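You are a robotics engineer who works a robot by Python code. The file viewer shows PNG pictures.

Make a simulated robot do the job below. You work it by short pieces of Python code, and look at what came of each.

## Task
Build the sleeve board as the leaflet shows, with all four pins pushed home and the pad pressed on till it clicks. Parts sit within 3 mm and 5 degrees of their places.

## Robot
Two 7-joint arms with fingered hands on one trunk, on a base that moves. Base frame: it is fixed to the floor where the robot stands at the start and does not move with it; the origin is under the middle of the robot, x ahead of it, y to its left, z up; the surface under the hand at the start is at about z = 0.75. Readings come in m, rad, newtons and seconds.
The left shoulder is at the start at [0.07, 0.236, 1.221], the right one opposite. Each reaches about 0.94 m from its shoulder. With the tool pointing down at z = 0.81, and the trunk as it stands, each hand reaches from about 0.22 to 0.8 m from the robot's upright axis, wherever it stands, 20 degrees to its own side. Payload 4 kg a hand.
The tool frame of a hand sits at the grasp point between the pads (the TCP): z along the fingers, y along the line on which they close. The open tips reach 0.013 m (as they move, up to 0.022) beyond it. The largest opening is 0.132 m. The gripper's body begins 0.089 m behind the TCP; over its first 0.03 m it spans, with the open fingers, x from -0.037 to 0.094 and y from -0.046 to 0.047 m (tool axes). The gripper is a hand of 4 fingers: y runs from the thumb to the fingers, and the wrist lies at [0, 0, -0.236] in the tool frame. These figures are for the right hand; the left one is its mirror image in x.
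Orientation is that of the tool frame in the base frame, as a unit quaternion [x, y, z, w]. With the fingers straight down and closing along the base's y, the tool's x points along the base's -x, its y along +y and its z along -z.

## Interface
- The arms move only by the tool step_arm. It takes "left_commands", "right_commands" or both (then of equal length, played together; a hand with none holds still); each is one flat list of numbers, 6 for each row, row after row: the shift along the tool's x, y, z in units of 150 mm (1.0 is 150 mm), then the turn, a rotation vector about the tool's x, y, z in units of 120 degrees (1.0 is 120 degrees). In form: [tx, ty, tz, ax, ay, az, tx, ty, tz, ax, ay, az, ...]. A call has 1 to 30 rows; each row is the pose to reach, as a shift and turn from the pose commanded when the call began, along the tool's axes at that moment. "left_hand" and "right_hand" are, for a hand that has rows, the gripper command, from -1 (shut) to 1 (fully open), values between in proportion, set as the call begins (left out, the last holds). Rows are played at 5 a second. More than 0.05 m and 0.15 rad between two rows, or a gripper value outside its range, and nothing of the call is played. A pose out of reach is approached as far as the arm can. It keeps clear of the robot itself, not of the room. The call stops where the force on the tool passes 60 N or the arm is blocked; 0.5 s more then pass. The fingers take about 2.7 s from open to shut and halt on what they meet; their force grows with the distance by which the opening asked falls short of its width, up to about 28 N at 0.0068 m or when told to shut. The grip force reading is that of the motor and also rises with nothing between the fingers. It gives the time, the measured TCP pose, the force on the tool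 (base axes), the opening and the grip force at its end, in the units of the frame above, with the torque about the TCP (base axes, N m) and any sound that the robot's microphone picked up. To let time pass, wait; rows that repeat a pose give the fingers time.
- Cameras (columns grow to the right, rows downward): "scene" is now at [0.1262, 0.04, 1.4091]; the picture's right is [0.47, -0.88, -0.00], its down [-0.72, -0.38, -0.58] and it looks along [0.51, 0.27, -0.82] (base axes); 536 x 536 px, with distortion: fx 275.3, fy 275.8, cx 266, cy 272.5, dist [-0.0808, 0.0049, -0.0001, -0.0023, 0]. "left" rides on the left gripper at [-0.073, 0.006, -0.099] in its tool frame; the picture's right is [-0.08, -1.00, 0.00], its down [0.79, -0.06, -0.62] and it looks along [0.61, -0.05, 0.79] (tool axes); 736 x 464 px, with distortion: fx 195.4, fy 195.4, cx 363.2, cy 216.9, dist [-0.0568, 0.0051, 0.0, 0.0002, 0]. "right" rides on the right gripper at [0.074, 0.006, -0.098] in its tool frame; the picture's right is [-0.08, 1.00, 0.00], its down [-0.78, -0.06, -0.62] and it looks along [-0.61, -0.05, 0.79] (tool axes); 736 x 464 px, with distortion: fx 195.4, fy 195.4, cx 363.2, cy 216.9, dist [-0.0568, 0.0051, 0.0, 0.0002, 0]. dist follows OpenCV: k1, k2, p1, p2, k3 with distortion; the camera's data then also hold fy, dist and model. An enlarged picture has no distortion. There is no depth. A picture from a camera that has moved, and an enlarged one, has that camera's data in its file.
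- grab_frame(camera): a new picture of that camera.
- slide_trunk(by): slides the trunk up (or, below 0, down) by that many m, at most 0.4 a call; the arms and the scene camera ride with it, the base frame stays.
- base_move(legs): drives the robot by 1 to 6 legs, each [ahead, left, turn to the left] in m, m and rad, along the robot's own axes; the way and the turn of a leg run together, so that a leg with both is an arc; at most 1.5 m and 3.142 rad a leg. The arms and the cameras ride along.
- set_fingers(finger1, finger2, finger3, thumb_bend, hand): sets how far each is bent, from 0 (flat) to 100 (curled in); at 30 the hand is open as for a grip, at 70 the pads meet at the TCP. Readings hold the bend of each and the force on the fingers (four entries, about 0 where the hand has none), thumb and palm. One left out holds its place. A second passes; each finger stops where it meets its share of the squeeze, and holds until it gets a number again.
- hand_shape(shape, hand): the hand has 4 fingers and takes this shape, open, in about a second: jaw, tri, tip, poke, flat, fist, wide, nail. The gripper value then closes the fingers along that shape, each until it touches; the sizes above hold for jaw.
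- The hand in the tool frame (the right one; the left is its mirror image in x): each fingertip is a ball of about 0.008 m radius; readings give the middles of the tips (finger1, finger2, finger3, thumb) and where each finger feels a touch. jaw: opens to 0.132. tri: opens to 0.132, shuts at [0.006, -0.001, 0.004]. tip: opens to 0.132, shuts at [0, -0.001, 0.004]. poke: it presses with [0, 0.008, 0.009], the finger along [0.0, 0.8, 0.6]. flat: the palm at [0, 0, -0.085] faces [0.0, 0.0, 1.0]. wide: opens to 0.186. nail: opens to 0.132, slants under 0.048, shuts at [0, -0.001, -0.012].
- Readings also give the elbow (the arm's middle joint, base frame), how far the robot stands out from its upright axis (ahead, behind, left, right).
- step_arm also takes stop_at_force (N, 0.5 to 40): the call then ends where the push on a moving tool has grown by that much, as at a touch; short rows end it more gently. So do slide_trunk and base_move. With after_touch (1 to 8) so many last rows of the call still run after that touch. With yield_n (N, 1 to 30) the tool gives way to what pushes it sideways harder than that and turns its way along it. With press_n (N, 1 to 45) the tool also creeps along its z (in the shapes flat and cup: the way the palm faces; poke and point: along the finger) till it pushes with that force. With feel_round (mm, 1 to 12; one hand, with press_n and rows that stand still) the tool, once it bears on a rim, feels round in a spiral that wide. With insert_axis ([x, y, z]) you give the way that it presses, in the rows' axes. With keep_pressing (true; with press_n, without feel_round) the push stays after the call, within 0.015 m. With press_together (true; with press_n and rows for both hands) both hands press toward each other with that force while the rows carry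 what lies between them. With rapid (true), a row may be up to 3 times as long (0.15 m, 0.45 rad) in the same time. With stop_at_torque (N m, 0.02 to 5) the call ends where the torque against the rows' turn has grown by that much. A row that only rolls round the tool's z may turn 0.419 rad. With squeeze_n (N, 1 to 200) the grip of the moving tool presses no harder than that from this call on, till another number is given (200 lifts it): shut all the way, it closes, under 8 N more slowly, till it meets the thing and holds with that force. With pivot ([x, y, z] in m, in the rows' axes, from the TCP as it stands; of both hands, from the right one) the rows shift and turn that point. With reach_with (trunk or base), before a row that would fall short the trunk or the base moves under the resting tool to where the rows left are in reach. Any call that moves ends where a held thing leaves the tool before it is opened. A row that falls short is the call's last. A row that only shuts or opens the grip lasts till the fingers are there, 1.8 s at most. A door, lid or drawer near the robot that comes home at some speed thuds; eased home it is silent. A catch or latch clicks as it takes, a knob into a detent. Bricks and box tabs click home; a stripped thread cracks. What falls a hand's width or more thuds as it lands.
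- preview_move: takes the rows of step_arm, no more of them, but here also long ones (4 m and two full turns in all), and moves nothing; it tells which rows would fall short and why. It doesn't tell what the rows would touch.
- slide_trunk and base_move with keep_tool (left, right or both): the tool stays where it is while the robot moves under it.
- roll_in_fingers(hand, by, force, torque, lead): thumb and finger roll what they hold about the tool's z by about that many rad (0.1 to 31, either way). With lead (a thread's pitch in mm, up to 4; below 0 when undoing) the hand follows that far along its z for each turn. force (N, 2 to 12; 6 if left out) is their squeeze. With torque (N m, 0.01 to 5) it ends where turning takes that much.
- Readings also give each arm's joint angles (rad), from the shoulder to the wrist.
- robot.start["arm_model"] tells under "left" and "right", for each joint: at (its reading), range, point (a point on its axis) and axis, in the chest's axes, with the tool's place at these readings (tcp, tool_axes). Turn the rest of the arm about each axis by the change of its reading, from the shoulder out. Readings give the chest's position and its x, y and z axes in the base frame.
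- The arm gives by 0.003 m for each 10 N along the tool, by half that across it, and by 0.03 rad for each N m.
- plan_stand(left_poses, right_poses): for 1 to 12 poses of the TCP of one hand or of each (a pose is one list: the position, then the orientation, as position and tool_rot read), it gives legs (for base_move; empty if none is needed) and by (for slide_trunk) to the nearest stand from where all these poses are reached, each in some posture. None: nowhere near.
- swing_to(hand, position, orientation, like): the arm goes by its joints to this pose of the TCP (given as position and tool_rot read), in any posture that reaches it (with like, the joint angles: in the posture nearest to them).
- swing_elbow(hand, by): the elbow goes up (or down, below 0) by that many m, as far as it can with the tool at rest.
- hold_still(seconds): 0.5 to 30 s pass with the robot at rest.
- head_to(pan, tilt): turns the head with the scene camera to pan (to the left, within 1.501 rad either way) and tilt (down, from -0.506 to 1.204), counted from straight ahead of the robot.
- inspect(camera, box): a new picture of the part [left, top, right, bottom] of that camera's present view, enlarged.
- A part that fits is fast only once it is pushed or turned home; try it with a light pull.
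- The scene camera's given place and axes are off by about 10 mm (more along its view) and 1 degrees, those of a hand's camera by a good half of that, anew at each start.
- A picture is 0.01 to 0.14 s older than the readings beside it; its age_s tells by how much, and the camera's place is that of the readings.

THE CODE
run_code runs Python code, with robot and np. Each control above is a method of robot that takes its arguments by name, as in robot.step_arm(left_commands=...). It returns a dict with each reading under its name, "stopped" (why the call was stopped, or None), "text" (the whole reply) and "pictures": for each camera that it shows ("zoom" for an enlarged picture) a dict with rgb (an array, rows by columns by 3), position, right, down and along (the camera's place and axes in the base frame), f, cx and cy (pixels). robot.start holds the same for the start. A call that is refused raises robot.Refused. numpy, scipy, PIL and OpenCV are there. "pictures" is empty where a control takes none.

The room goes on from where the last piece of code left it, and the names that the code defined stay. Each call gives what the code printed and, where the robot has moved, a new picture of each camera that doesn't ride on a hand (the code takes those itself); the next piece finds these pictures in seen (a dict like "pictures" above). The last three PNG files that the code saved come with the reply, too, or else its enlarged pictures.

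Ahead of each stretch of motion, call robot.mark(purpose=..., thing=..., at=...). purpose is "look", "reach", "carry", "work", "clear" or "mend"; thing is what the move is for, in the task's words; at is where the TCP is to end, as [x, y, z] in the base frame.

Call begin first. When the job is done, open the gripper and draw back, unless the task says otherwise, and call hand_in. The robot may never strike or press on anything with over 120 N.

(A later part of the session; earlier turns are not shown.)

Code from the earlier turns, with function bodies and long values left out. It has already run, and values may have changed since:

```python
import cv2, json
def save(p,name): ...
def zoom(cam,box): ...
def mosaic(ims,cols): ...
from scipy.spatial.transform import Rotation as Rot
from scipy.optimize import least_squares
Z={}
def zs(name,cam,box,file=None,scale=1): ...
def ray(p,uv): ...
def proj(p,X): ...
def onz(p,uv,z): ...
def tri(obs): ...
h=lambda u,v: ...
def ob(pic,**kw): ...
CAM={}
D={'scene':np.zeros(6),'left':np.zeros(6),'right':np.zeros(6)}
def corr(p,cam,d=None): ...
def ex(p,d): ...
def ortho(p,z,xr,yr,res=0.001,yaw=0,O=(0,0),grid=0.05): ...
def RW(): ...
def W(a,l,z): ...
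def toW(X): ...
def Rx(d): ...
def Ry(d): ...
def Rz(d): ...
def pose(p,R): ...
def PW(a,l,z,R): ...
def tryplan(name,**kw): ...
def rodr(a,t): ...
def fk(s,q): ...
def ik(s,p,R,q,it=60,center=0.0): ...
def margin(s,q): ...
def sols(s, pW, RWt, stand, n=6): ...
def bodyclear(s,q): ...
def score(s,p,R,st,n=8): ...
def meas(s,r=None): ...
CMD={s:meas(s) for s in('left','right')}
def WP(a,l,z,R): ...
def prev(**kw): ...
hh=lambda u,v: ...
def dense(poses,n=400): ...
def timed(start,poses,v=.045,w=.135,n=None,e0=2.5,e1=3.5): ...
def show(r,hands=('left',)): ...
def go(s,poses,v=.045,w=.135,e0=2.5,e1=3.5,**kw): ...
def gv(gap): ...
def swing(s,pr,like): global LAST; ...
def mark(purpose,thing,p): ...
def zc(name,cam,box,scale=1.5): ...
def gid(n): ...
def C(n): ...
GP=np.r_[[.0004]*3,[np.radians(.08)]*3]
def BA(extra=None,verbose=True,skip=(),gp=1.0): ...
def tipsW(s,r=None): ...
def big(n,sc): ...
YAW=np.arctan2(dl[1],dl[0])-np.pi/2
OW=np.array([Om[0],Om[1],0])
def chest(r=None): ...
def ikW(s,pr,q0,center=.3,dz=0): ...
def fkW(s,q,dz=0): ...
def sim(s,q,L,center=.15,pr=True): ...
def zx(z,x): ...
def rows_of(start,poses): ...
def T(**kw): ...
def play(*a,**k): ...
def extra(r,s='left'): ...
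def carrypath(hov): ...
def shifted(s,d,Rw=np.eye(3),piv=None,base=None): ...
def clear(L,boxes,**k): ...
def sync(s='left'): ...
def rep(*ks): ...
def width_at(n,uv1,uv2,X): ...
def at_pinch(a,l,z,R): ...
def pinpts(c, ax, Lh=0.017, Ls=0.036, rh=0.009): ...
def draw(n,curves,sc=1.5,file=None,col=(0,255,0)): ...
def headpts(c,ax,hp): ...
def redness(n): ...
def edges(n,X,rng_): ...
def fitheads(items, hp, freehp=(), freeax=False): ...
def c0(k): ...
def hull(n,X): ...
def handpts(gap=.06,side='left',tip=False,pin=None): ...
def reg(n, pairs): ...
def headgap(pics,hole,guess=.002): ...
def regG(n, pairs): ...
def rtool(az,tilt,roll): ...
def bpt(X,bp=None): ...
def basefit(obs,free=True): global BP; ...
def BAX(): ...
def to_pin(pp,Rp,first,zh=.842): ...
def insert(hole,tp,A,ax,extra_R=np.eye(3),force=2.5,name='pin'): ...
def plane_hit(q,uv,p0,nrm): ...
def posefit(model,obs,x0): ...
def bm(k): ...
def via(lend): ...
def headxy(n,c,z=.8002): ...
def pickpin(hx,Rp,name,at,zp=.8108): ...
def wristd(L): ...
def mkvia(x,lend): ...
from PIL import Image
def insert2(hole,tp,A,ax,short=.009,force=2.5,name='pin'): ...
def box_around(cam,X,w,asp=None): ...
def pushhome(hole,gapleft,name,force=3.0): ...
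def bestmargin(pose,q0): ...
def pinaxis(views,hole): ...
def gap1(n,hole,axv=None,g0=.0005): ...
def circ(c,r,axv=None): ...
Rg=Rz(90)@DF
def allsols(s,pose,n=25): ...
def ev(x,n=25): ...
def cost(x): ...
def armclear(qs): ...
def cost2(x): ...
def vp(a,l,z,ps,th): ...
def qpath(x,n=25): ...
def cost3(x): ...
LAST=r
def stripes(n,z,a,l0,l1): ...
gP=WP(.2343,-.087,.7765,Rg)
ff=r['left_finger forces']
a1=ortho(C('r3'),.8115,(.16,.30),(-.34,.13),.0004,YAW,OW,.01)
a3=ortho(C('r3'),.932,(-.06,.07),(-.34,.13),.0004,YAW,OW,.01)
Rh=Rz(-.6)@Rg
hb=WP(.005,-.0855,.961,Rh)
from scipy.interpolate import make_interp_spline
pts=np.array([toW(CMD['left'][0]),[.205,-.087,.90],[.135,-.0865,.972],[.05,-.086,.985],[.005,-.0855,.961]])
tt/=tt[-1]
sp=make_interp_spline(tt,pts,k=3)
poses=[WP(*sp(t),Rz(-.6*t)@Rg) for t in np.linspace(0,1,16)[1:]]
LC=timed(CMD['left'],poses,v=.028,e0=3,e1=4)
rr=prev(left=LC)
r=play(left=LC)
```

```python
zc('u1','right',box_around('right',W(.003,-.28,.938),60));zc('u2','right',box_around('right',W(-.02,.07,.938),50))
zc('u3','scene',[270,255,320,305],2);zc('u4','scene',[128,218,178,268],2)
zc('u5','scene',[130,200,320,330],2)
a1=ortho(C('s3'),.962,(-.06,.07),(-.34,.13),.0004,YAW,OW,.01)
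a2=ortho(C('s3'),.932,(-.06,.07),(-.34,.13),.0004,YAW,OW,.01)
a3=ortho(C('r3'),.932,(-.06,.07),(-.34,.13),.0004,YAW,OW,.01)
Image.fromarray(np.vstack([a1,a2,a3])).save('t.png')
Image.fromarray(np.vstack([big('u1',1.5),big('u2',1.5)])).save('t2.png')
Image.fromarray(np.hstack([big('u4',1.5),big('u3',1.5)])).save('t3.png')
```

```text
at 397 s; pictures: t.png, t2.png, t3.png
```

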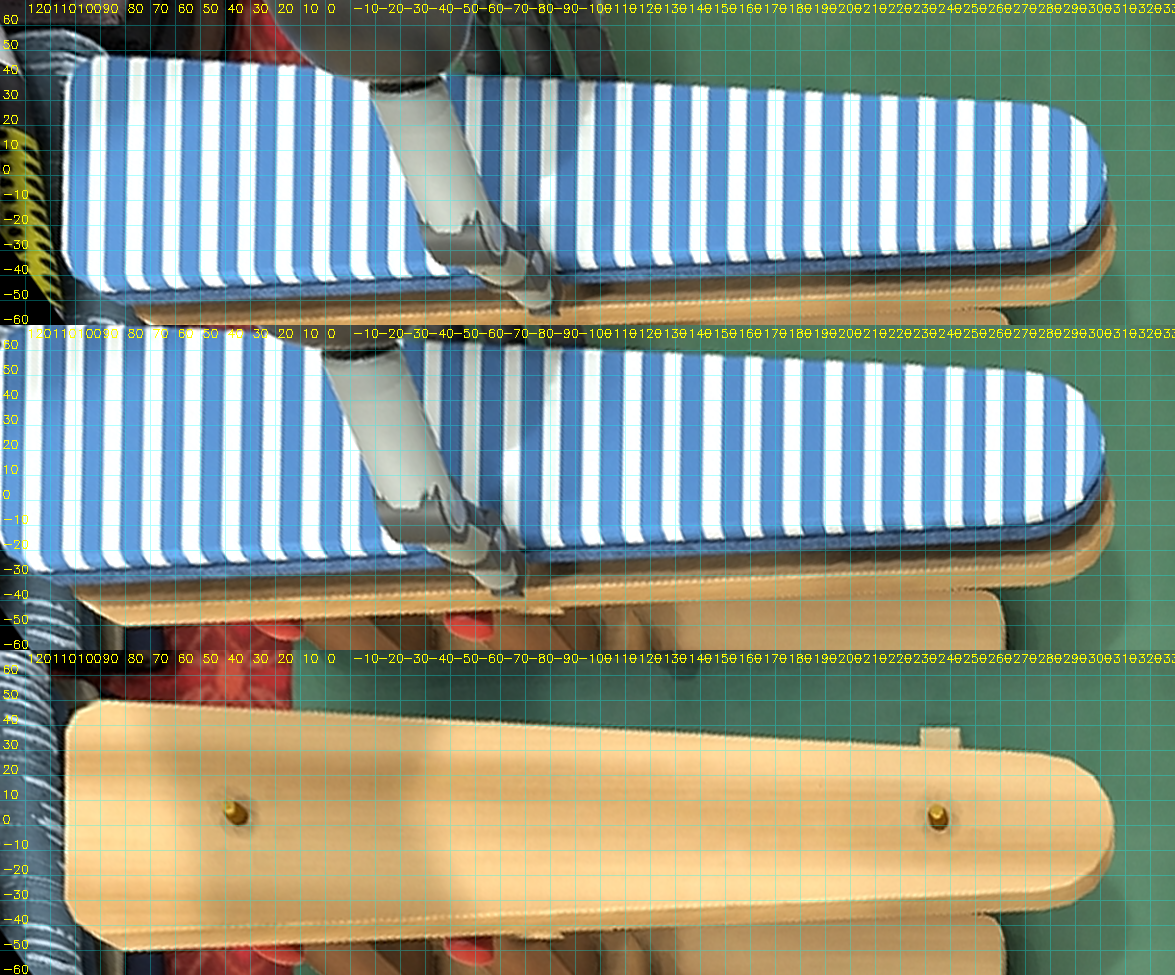

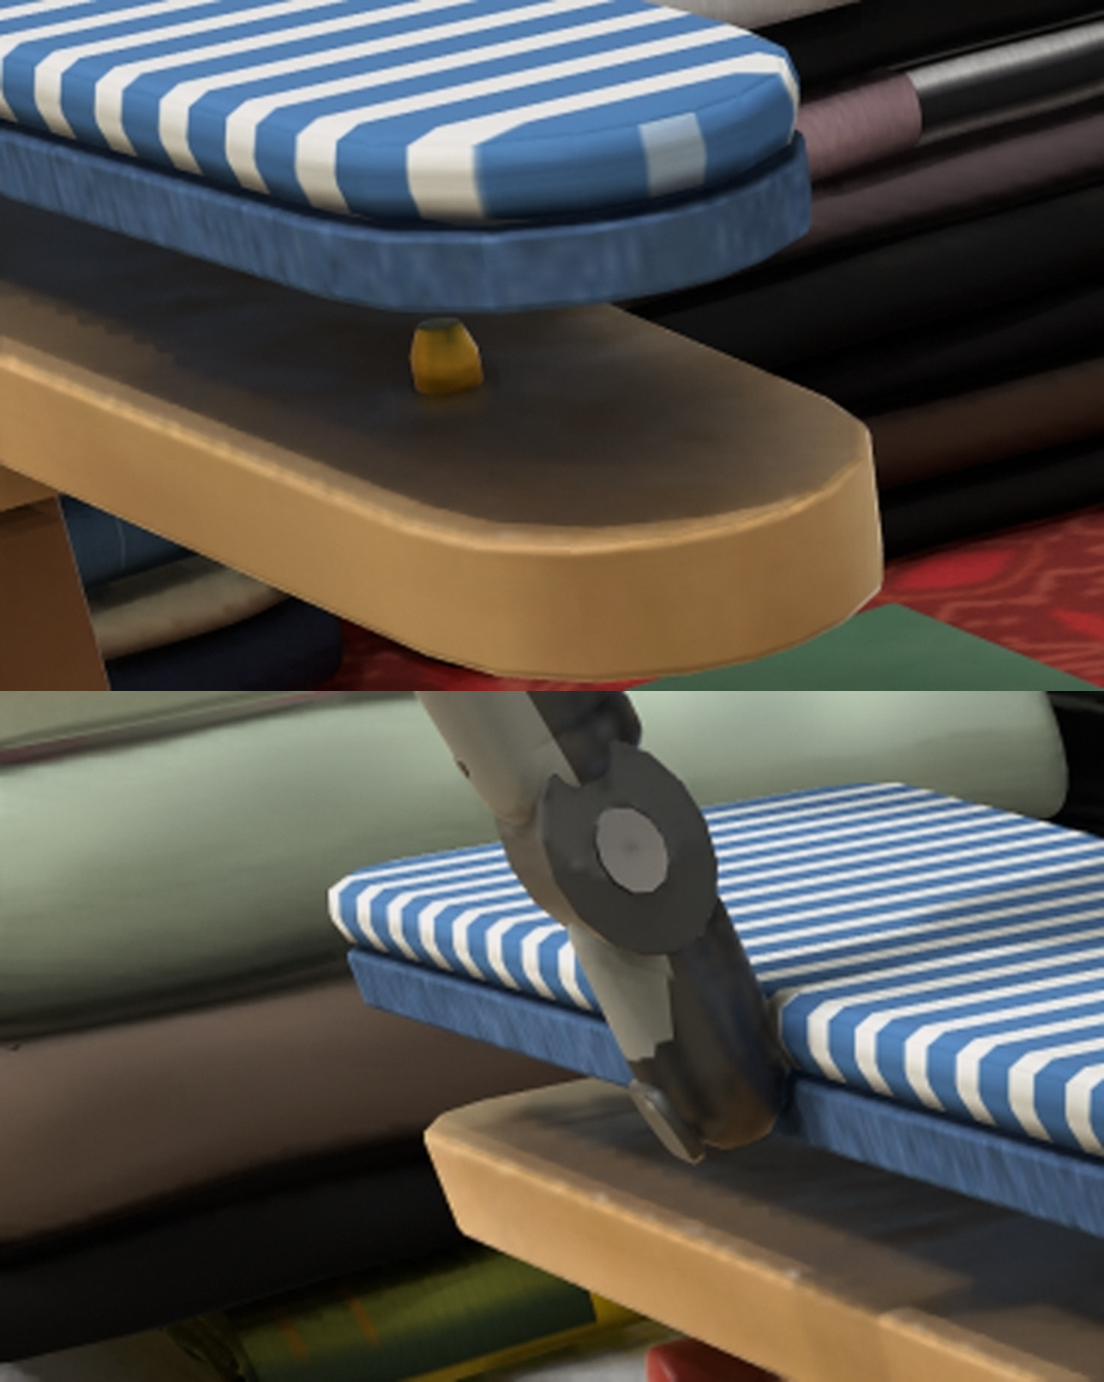

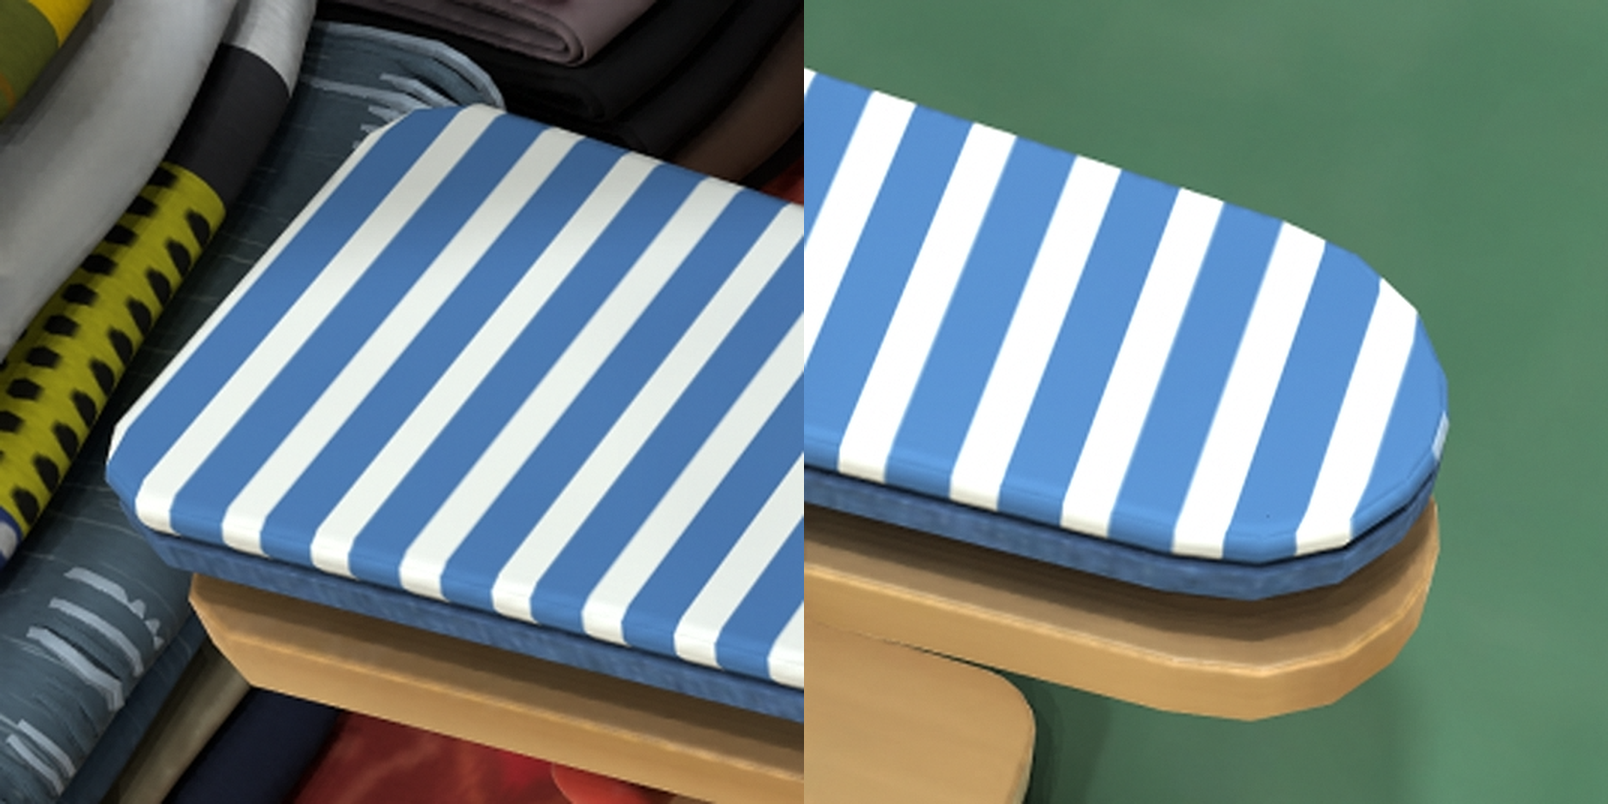

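```python
def lat(n,uv,l):
    o,d=ray(C(n),uv);o=toW(o);d=d@RW();t=(l-o[1])/d[1];return o+t*d
print('nose right silhouette: pad',lat('u1',hh(806,140),-.298),lat('u1',hh(810,228),-.298),'board',lat('u1',hh(870,440),-.298),lat('u1',hh(883,585),-.298))
print('wide end near corner: pad',lat('u2',hh(349,954-691),.09),lat('u2',hh(367,1001-691),.09),'board',lat('u2',hh(425,1137-691),.09),lat('u2',hh(461,1229-691),.09))
# near lower edges in the scene camera, on their planes
for nm,n,pts,z in(('pad bottom','u4',[(170,566),(400,622),(800,720)],.945),('board bottom','u4',[(254,688),(500,747),(740,802)],.916),('pad bottom','u3',[(810-804,504),(1000-804,548),(1200-804,593),(1255-804,600),(1340-804,583)],.945),('board bottom','u3',[(810-804,622),(1000-804,668),(1190-804,712),(1252-804,720),(1333-804,705)],.916)):
    print(nm,n,[tuple((toW(onz(C(n),hh(*p),z))[:2]*1000).round(1)) for p in pts])
for nm,n,pts,z in(('pad bottom','u1',[(5,192),(160,245),(310,295),(400,308),(490,313),(600,303),(720,277)],.945),('board bottom','u1',[(5,467),(200,558),(400,645),(490,672),(570,681),(700,672),(820,636)],.916),('pad bottom','u2',[(367,310),(600,395),(800,447),(1100,545)],.945),('board bottom','u2',[(461,538),(600,600),(780,688)],.916)):
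    print(nm,n,[tuple((toW(onz(C(n),hh(*p),z))[:2]*1000).round(1)) for p in pts])
print(toW(C('u1')['position']),toW(C('u3')['position']))
```

```text
nose right silhouette: pad [ 0.0252 -0.298   0.9564] [ 0.0244 -0.298   0.9488] board [ 0.029 -0.298  0.928] [ 0.0285 -0.298   0.9135]
wide end near corner: pad [-0.042   0.09    0.9522] [-0.0421  0.09    0.9466] board [-0.0414  0.09    0.9298] [-0.0415  0.09    0.918 ]
pad bottom u4 [(np.float64(-42.0), np.float64(95.1)), (np.float64(-39.9), np.float64(55.9)), (np.float64(-36.6), np.float64(-10.6))]
board bottom u4 [(np.float64(-41.9), np.float64(92.2)), (np.float64(-39.3), np.float64(49.2)), (np.float64(-36.4), np.float64(8.2))]
pad bottom u3 [(np.float64(-26.3), np.float64(-233.2)), (np.float64(-24.6), np.float64(-259.7)), (np.float64(-22.6), np.float64(-287.1)), (np.float64(-21.2), np.float64(-294.3)), (np.float64(-14.8), np.float64(-304.4))]
board bottom u3 [(np.float64(-27.0), np.float64(-234.1)), (np.float64(-25.4), np.float64(-261.6)), (np.float64(-23.5), np.float64(-288.7)), (np.float64(-21.9), np.float64(-297.2)), (np.float64(-15.8), np.float64(-307.3))]
pad bottom u1 [(np.float64(-20.5), np.float64(-182.0)), (np.float64(-18.6), np.float64(-222.9)), (np.float64(-16.7), np.float64(-257.9)), (np.float64(-12.6), np.float64(-271.4)), (np.float64(-7.0), np.float64(-281.7)), (np.float64(2.7), np.float64(-288.8)), (np.float64(16.3), np.float64(-291.4))]
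board bottom u1 [(np.float64(-28.2), np.float64(-176.2)), (np.float64(-26.4), np.float64(-231.1)), (np.float64(-23.8), np.float64(-278.0)), (np.float64(-20.9), np.float64(-293.9)), (np.float64(-16.1), np.float64(-303.4)), (np.float64(-4.8), np.float64(-312.4)), (np.float64(10.3), np.float64(-313.4))]
pad bottom u2 [(np.float64(-39.5), np.float64(102.8)), (np.float64(-35.4), np.float64(-2.7)), (np.float64(-28.2), np.float64(-64.9)), (np.float64(-22.9), np.float64(-153.8))]
board bottom u2 [(np.float64(-39.0), np.float64(101.9)), (np.float64(-36.2), np.float64(37.5)), (np.float64(-34.4), np.float64(-39.1))]
[-0.1955 -0.6644  1.0431] [-0.3406 -0.3254  1.4465]
at 397 s; pictures: none, as the robot has not moved
```

```python
def outline(sh,ins=0):
    # sh: half width at wide end corner, nose radius, nose tip l, corner l
    hw0,rn,ln,lc=sh;c=ln+rn;t=np.radians(np.linspace(0,90,41))
    side=[(-(hw0-ins),lc-ins*.4)]+[(-(rn-ins)*np.cos(x),c-(rn-ins)*np.sin(x)) for x in t]
    P=np.array(side+[(-a,l) for a,l in side[::-1]]);return np.c_[P,np.zeros(len(P))]
def place(P,x): return np.array([W(*q) for q in x[:3]+Rot.from_rotvec(x[3:6]).apply(P-[0,-.105,0])])
def dist_poly(uv,P):
    A=P[:-1];B=P[1:];d=B-A;t=np.clip(((uv-A)*d).sum(1)/((d*d).sum(1)+1e-12),0,1);e=uv-(A+t[:,None]*d);k=np.linalg.norm(e,axis=1).argmin();return (d[k,0]*e[k,1]-d[k,1]*e[k,0])/np.linalg.norm(d[k])
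OB={'board':{'u4':[(500,747),(740,802)],'u3':[(6,622),(196,668),(386,712),(448,719),(529,704),(591,661)],'u1':[(5,467),(200,558),(400,645),(490,672),(570,681),(700,672),(820,636),(882,587)],'u2':[(600,600),(780,688)],'c':{'u4':(254,688),'u2':(461,538)}},
    'pad':{'u4':[(400,622),(800,720)],'u3':[(6,504),(196,548),(396,593),(451,599),(536,582),(601,534)],'u1':[(5,192),(160,245),(310,295),(400,308),(490,313),(600,303),(720,277),(809,230)],'u2':[(600,395),(800,447),(1100,545)],'c':{'u4':(170,566),'u2':(367,310)}}}
def fit2(OB,pr=True):
    def f(x):
        sh=x[:4];r=[(sh-[.0455,.0275,-.3155,.091])/[.001,.001,.0003,.002],[(x[4]-.0005)/.0004]]
        g=x[17:23];cams={}
        for n in('u1','u2','u3','u4'): cams[n]=corr(Z[n],CAM[n],D[CAM[n]]+(g if CAM[n]=='right' else 0))
        r.append(g/(GP*2))
        for nm,xx,ins in(('board',x[5:11],0),('pad',x[11:17],x[4])):
            X=place(outline(sh,ins),xx);r.append([xx[4]/.01])
            for n,pts in OB[nm].items():
                if n=='c':
                    for m,uv in pts.items(): r.append((proj(cams[m],X[0])-hh(*uv))/2.5)
                else:
                    P=proj(cams[n],X[:62]);r.append([dist_poly(np.array(hh(*uv)),P)/1.0 for uv in pts])
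        return np.concatenate(r)
    x0=np.r_[.0455,.0275,-.3155,.091,.0005,.003,-.105,.916,0,0,0,.002,-.103,.947,0,0,0,np.zeros(6)]
    s=least_squares(f,x0,x_scale=.001,loss='soft_l1');x=s.x
    print('shape',(x[:5]*1000).round(1),'res',np.abs(s.fun).max().round(1),np.abs(s.fun).mean().round(2))
    for nm,xx in(('board',x[5:11]),('pad',x[11:17])): print(nm,(xx[:3]*1000).round(1),np.degrees(xx[3:]).round(2))
    S=np.array([[0,.035,0],[0,-.245,0]]);print('pad minus board at studs mm',((toW(place(S,x[11:17]))-toW(place(S,x[5:11])))*1000).round(1))
    return x
xf=fit2(OB)
```

```text
shape [  45.4   27.7 -315.5   91.1    0.4] res 6.0 0.99
board [   3.1 -104.8  917.3] [ 0.01  0.41 -0.06]
pad [   1.2 -102.4  948.3] [-0.82  1.14 -0.34]
pad minus board at studs mm [[-1.2  2.4 28.9]
 [-2.5  2.4 33. ]]
at 397 s; pictures: none, as the robot has not moved
```

```python
def overlay(x,names,file):
    ims=[]
    for n in names:
        q=corr(Z[n],CAM[n],D[CAM[n]]+(x[17:23] if CAM[n]=='right' else 0));im=big(n,1.5)
        for xx,ins,col in((x[5:11],0,(0,255,0)),(x[11:17],x[4],(255,0,255))):
            uv=(proj(q,place(outline(x[:4],ins),xx))+.5)*1.5-.5;cv2.polylines(im,[np.round(uv*8).astype(np.int32)],False,col,1,cv2.LINE_AA,3)
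        ims.append(im)
    Image.fromarray(np.vstack(ims) if ims[0].shape[1]>900 else np.hstack(ims)).save(file)
overlay(xf,['u1','u2'],'t2.png');overlay(xf,['u4','u3'],'t3.png')
```

```text
at 397 s; pictures: t2.png, t3.png
```

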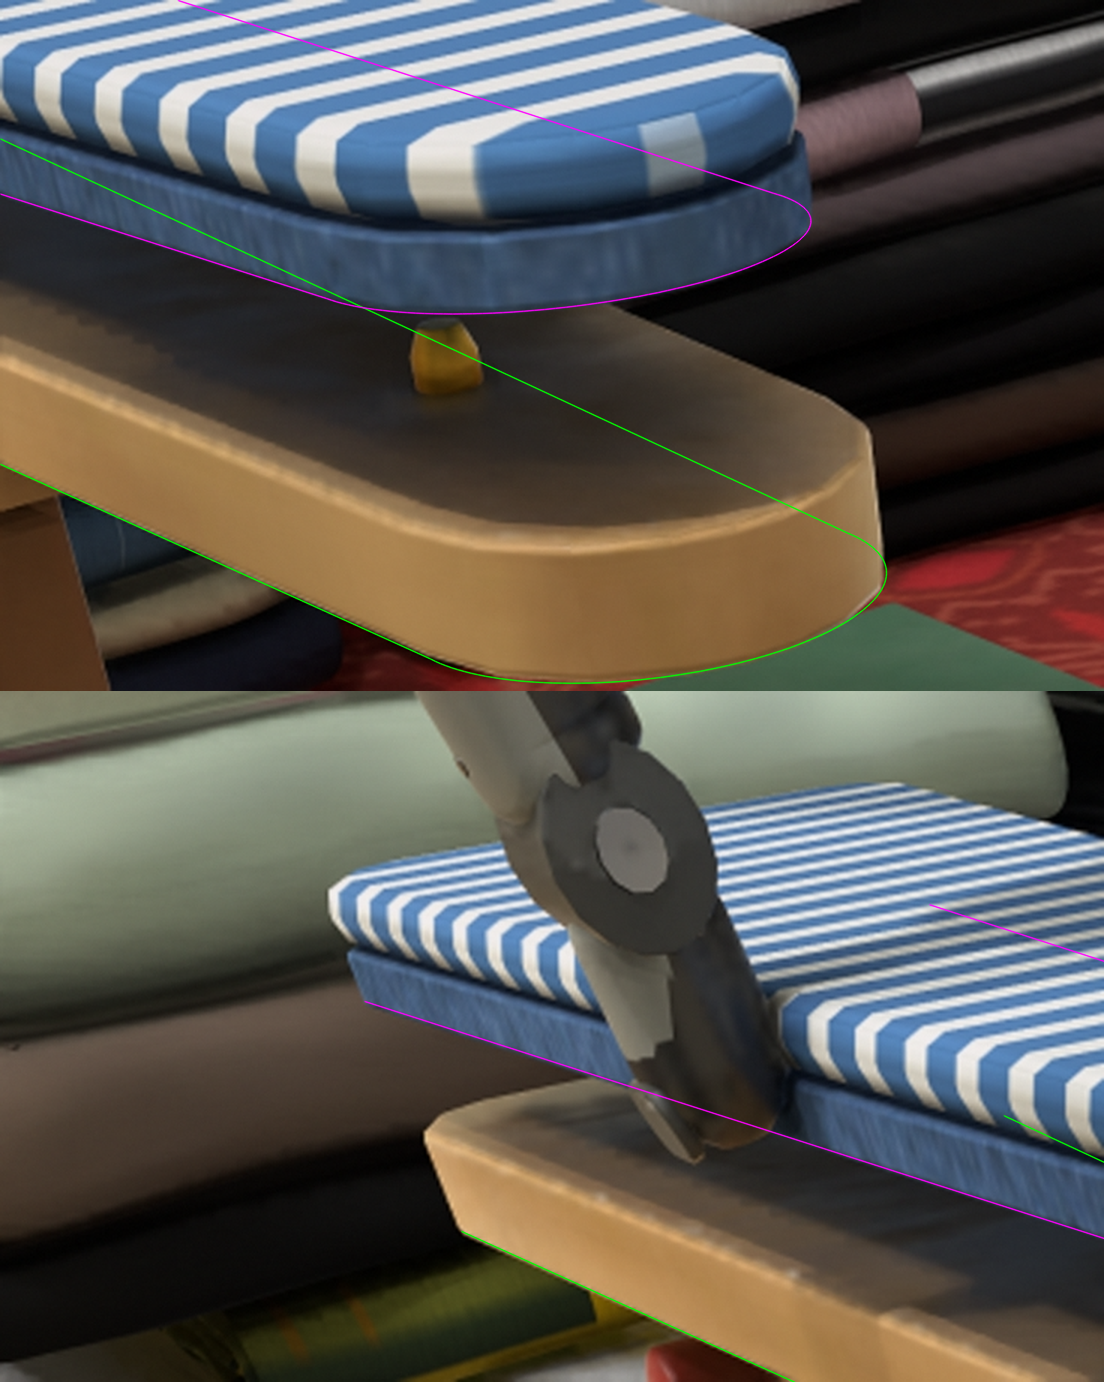

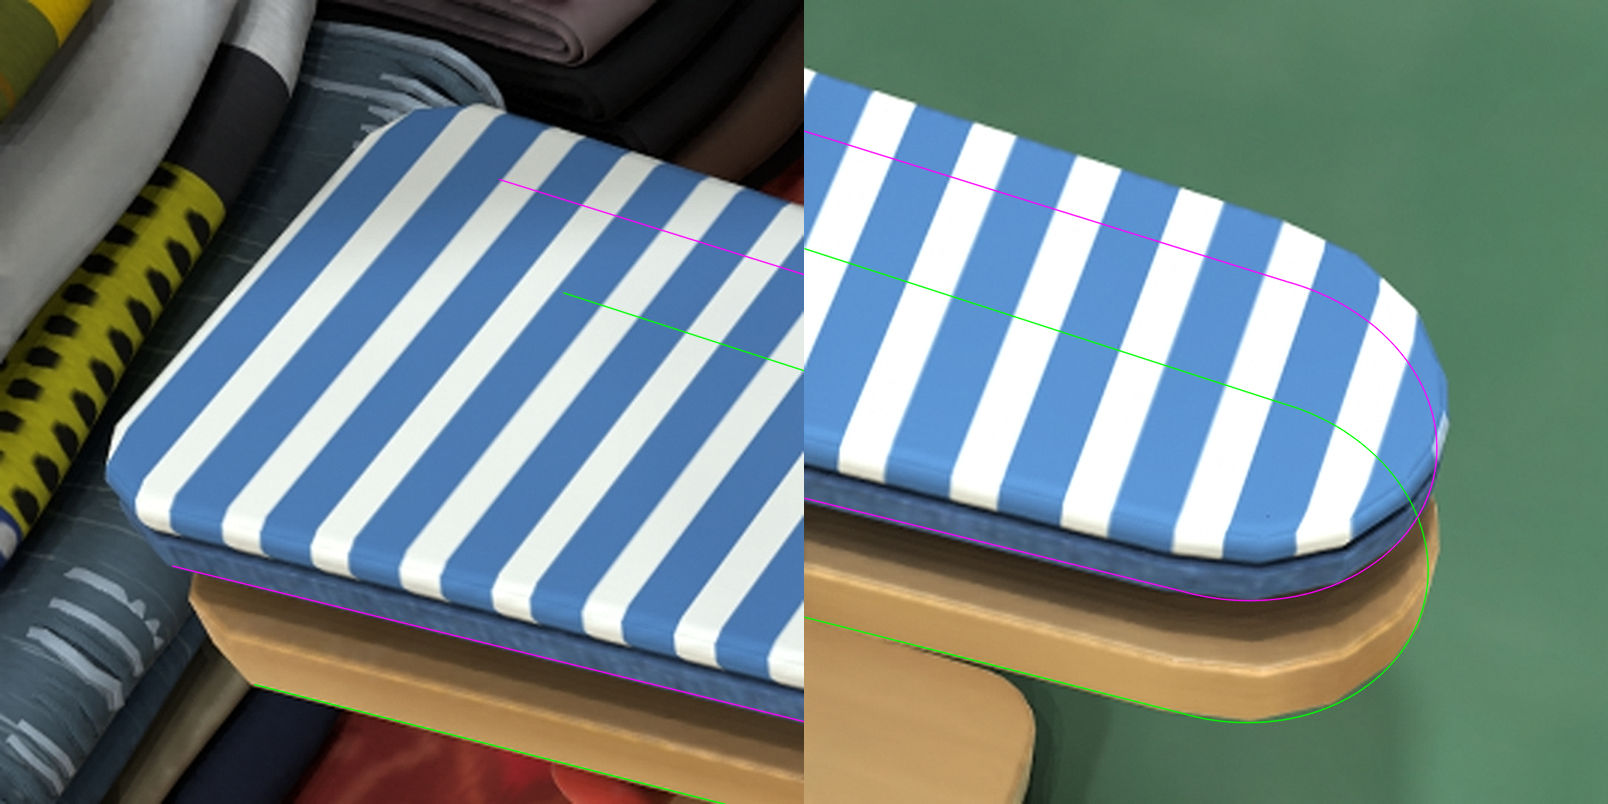

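```python
sync();z0=toW(CMD['left'][0])[2]
Rc=Rz(.28)@Rx(.83);piv=(.0012,-.1024,.9483)
c1=shifted('left',(.0018,-.0024,-.005),Rc,piv);c2=shifted('left',(.0018,-.0024,-.0165),Rc,piv)
mark('carry','pad',c2[0])
L=timed(CMD['left'],[c1],n=3,e0=1,e1=1)+timed(c1,[c2],v=.0013,e0=0,e1=0)
r=play(left=L,stop_at_force=3.5);extra(r);print('down',z0-toW(meas('left')[0])[2])
bu1=box_around('right',W(.003,-.28,.938),60);bu2=box_around('right',W(-.02,.07,.938),50)
def look4(t='v'):
    zc(t+'1','right',bu1);zc(t+'2','right',bu2);zc(t+'3','scene',[270,255,320,305],2);zc(t+'4','scene',[128,218,178,268],2)
    zc(t+'5','scene',[130,165,330,365],2)
    Image.fromarray(np.vstack([big(t+'1',1.5),big(t+'2',1.5)])).save('t2.png');Image.fromarray(np.hstack([big(t+'4',1.5),big(t+'3',1.5)])).save('t3.png')
look4()
```

```text
t 400.3 stopped: None
  left W [ 0.0075 -0.0865  0.9453] F(W) [-0.3  0.5  0.1] T [0.02, -0.1, -0.01] gap 0.0707 ff [4.2, 3.5, 3.4, 0.1, 11.0, 0.1]
    q [2.023, 1.079, -2.166, 2.096, -1.309, 0.079, 2.688] elbow [0.248, 0.5293, 1.3339] err mm [0.2 0.2 0.6] deg [-0.2  -0.22 -0.44]
  > left joints allow a turn about the tool's z of: [5.76, -0.349]
    left_gripper_force: 11.1
    left_shape: jaw
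    left_bend: [51.0, 50.0, 49.0, 48.0]
    left_fingertips: [[-0.0235, 0.0402, 0.0051], [0.0005, 0.0423, 0.0049], [0.0234, 0.0431, 0.0048], [0.0002, -0.0468, 0.003]]
    left_touch: [[-0.0226, 0.035, 0.0047], [-0.0004, 0.036, 0.005], [0.0223, 0.0375, 0.0047], [-0.0001, -0.0396, 0.0021]]
down 0.015599999999999947
at 407 s; pictures: scene, v5.png, t2.png, t3.png
```

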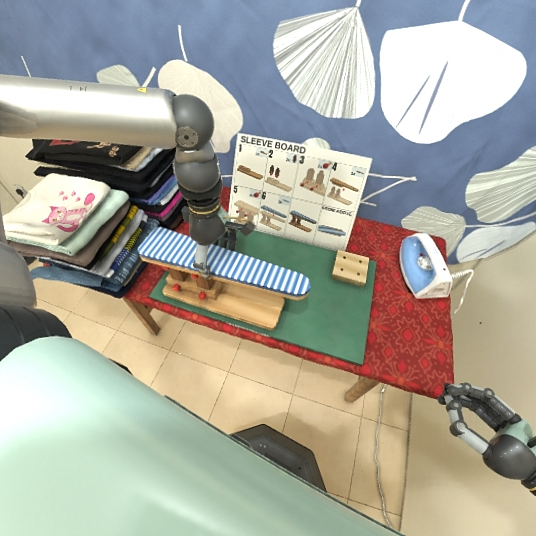

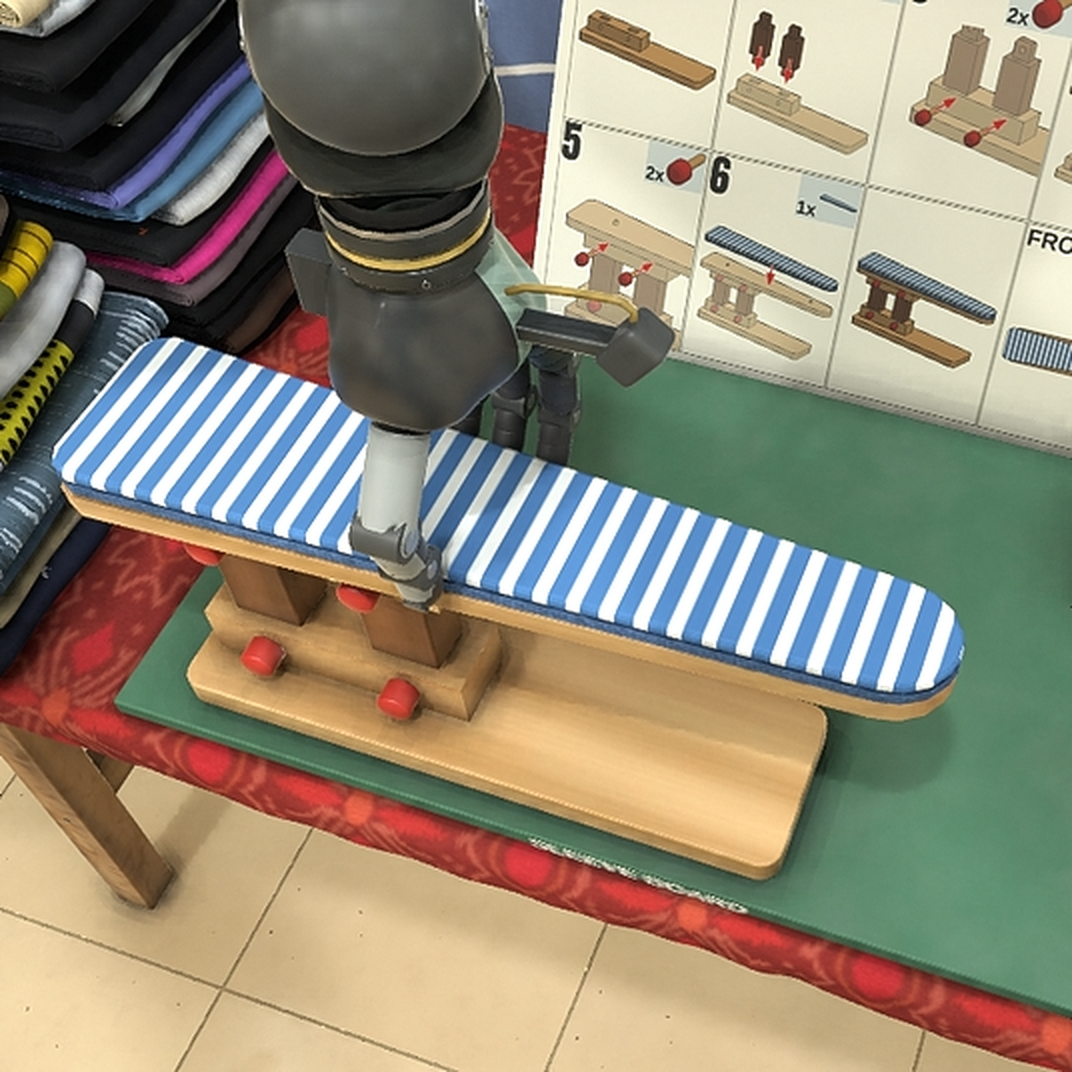

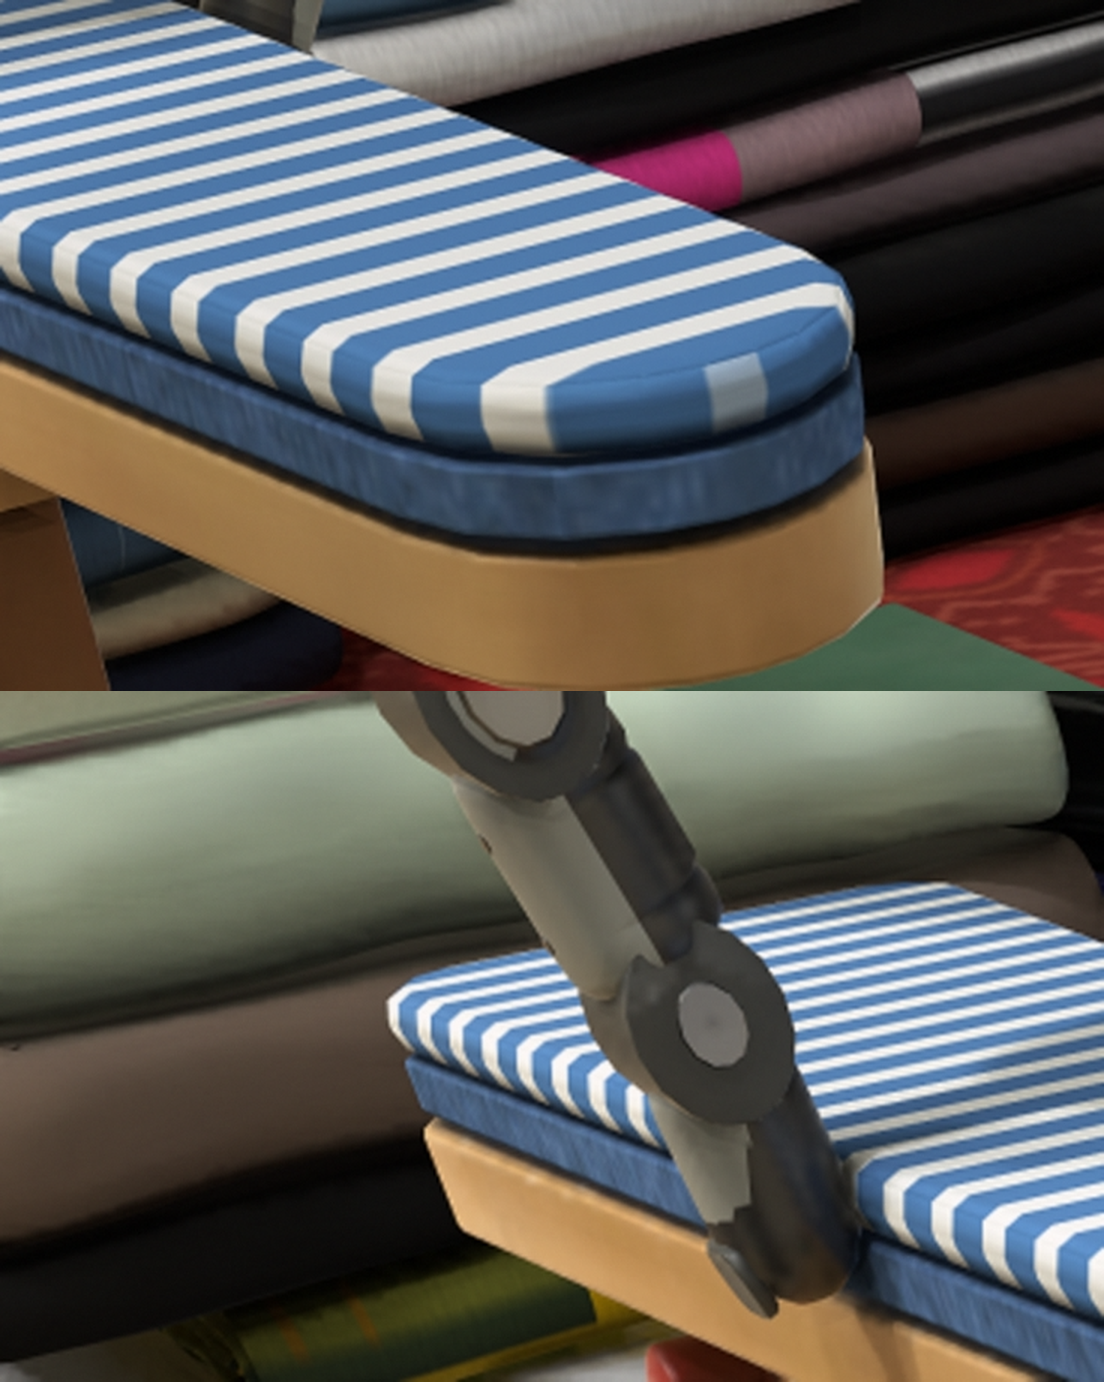

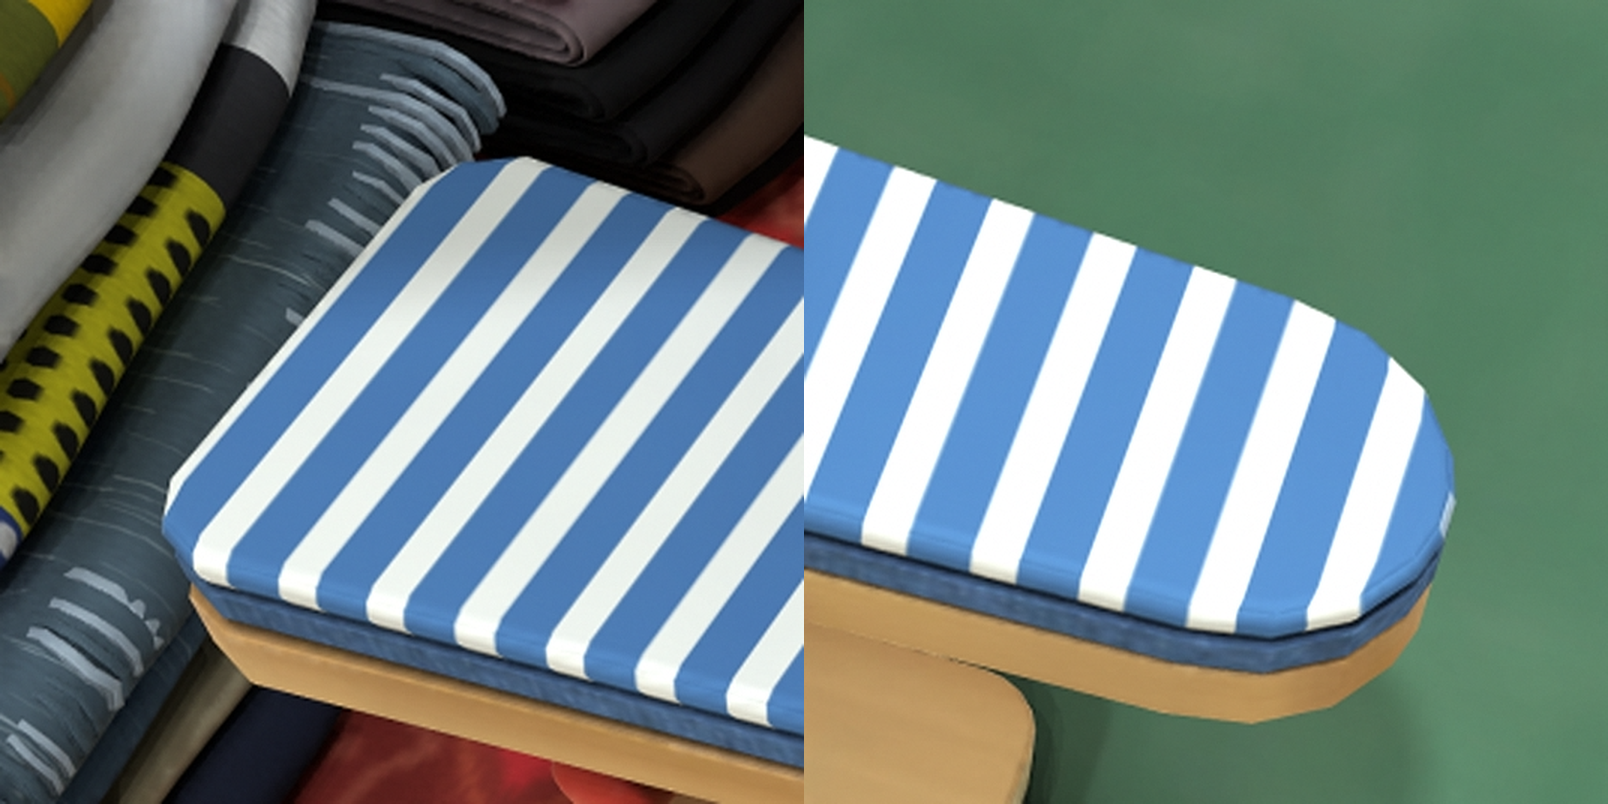

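```python
mark('work','pad',shifted('left',(0,0,-.002))[0])
z1=toW(meas('left')[0])[2]
r=play(left=[CMD['left']]*9,left_hand=-1,squeeze_n=20,press_n=18);extra(r);print('down',z1-toW(meas('left')[0])[2])
print(r['text'])
look4('w')
```

```text
t 409.6 stopped: None
  left W [ 0.0062 -0.0889  0.9418] F(W) [-2.4 -1.1 15.8] T [0.02, 0.11, 0.04] gap 0.0691 ff [7.3, 6.8, 6.8, 0.0, 22.1, 0.0]
    q [2.005, 1.073, -2.162, 2.086, -1.299, 0.07, 2.686] elbow [0.2507, 0.5286, 1.3309] err mm [-1.1 -2.2 -2.9] deg [-0.12 -0.3  -0.44]
  > left joints allow a turn about the tool's z of: [5.76, -0.349]
  > heard: snap
    left_mean force: [-1.21, -1.31, 13.67]
    left_gripper_force: 19.3
    left_shape: jaw
    left_bend: [51.0, 50.0, 50.0, 48.0]
    left_fingertips: [[-0.0235, 0.0402, 0.0051], [-0.0001, 0.0411, 0.0042], [0.023, 0.0423, 0.0053], [0.0002, -0.0468, 0.003]]
    left_touch: [[-0.0223, 0.0341, 0.0049], [0.0, 0.0347, 0.0039], [0.023, 0.0364, 0.005], [-0.0002, -0.041, 0.0028]]
down 0.0035000000000000586
time: 409.6
left_position: [0.4383, 0.3329, 0.9418]
left_tool_rot: [0.652, 0.758, 0.004, -0.003]
left_ft_force: [-2.2, -1.5, 15.8]
left_mean force: [-1.21, -1.31, 13.67]
left_torque: [0.02, 0.11, 0.04]
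left_finger_gap: 0.0691
left_gripper_force: 19.3
left_shape: jaw
left_bend: [51.0, 50.0, 50.0, 48.0]
left_finger forces: [7.3, 6.8, 6.8, 0.0, 22.1, 0.0]
left_fingertips: [[-0.0235, 0.0402, 0.0051], [-0.0001, 0.0411, 0.0042], [0.023, 0.0423, 0.0053], [0.0002, -0.0468, 0.003]]
left_touch: [[-0.0223, 0.0341, 0.0049], [0.0, 0.0347, 0.0039], [0.023, 0.0364, 0.005], [-0.0002, -0.041, 0.0028]]
left_joint angles: [2.005, 1.073, -2.162, 2.086, -1.299, 0.07, 2.686]
left_elbow: [0.2507, 0.5286, 1.3309]
right_position: [0.3659, -0.1965, 0.9646]
right_tool_rot: [0.652, 0.408, 0.542, -0.338]
right_ft_force: [0.1, 0.6, -0.2]
right_mean force: [0.08, 0.07, 0.19]
right_torque: [0.0, -0.02, 0.0]
right_finger_gap: 0.0001
right_gripper_force: 27.9
right_shape: jaw
right_bend: [74.0, 67.0, 74.0, 71.0]
right_finger forces: [0.0, 0.0, 0.0, 0.1, 0.0, 0.0]
right_fingertips: [[0.0229, -0.0018, 0.002], [0.0003, 0.0109, 0.0082], [-0.0234, -0.0022, 0.0028], [0.0009, 0.0018, -0.0004]]
right_joint angles: [-0.677, 0.747, 0.412, 2.22, -0.887, 0.454, 2.114]
right_elbow: [-0.0635, -0.4832, 1.056]
left joints allow a turn about the tool's z of: [5.76, -0.349]
trunk travel left (down, up): [-0.746, 0.194]
robot x, y, heading: [-0.0015, 0.0008, 0.001]
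stands out: [0.513, 0.288, 0.607, 0.558]
chest position: [0.0006, -0.002, 1.266]
chest axes: [[1.0, -0.0001, -0.0005], [0.0001, 1.0, 0.0012], [0.0005, -0.0012, 1.0]]
head pan, tilt: [0.49, 0.949]
heard: snap
at 416 s; pictures: scene, w5.png, t2.png, t3.png
```

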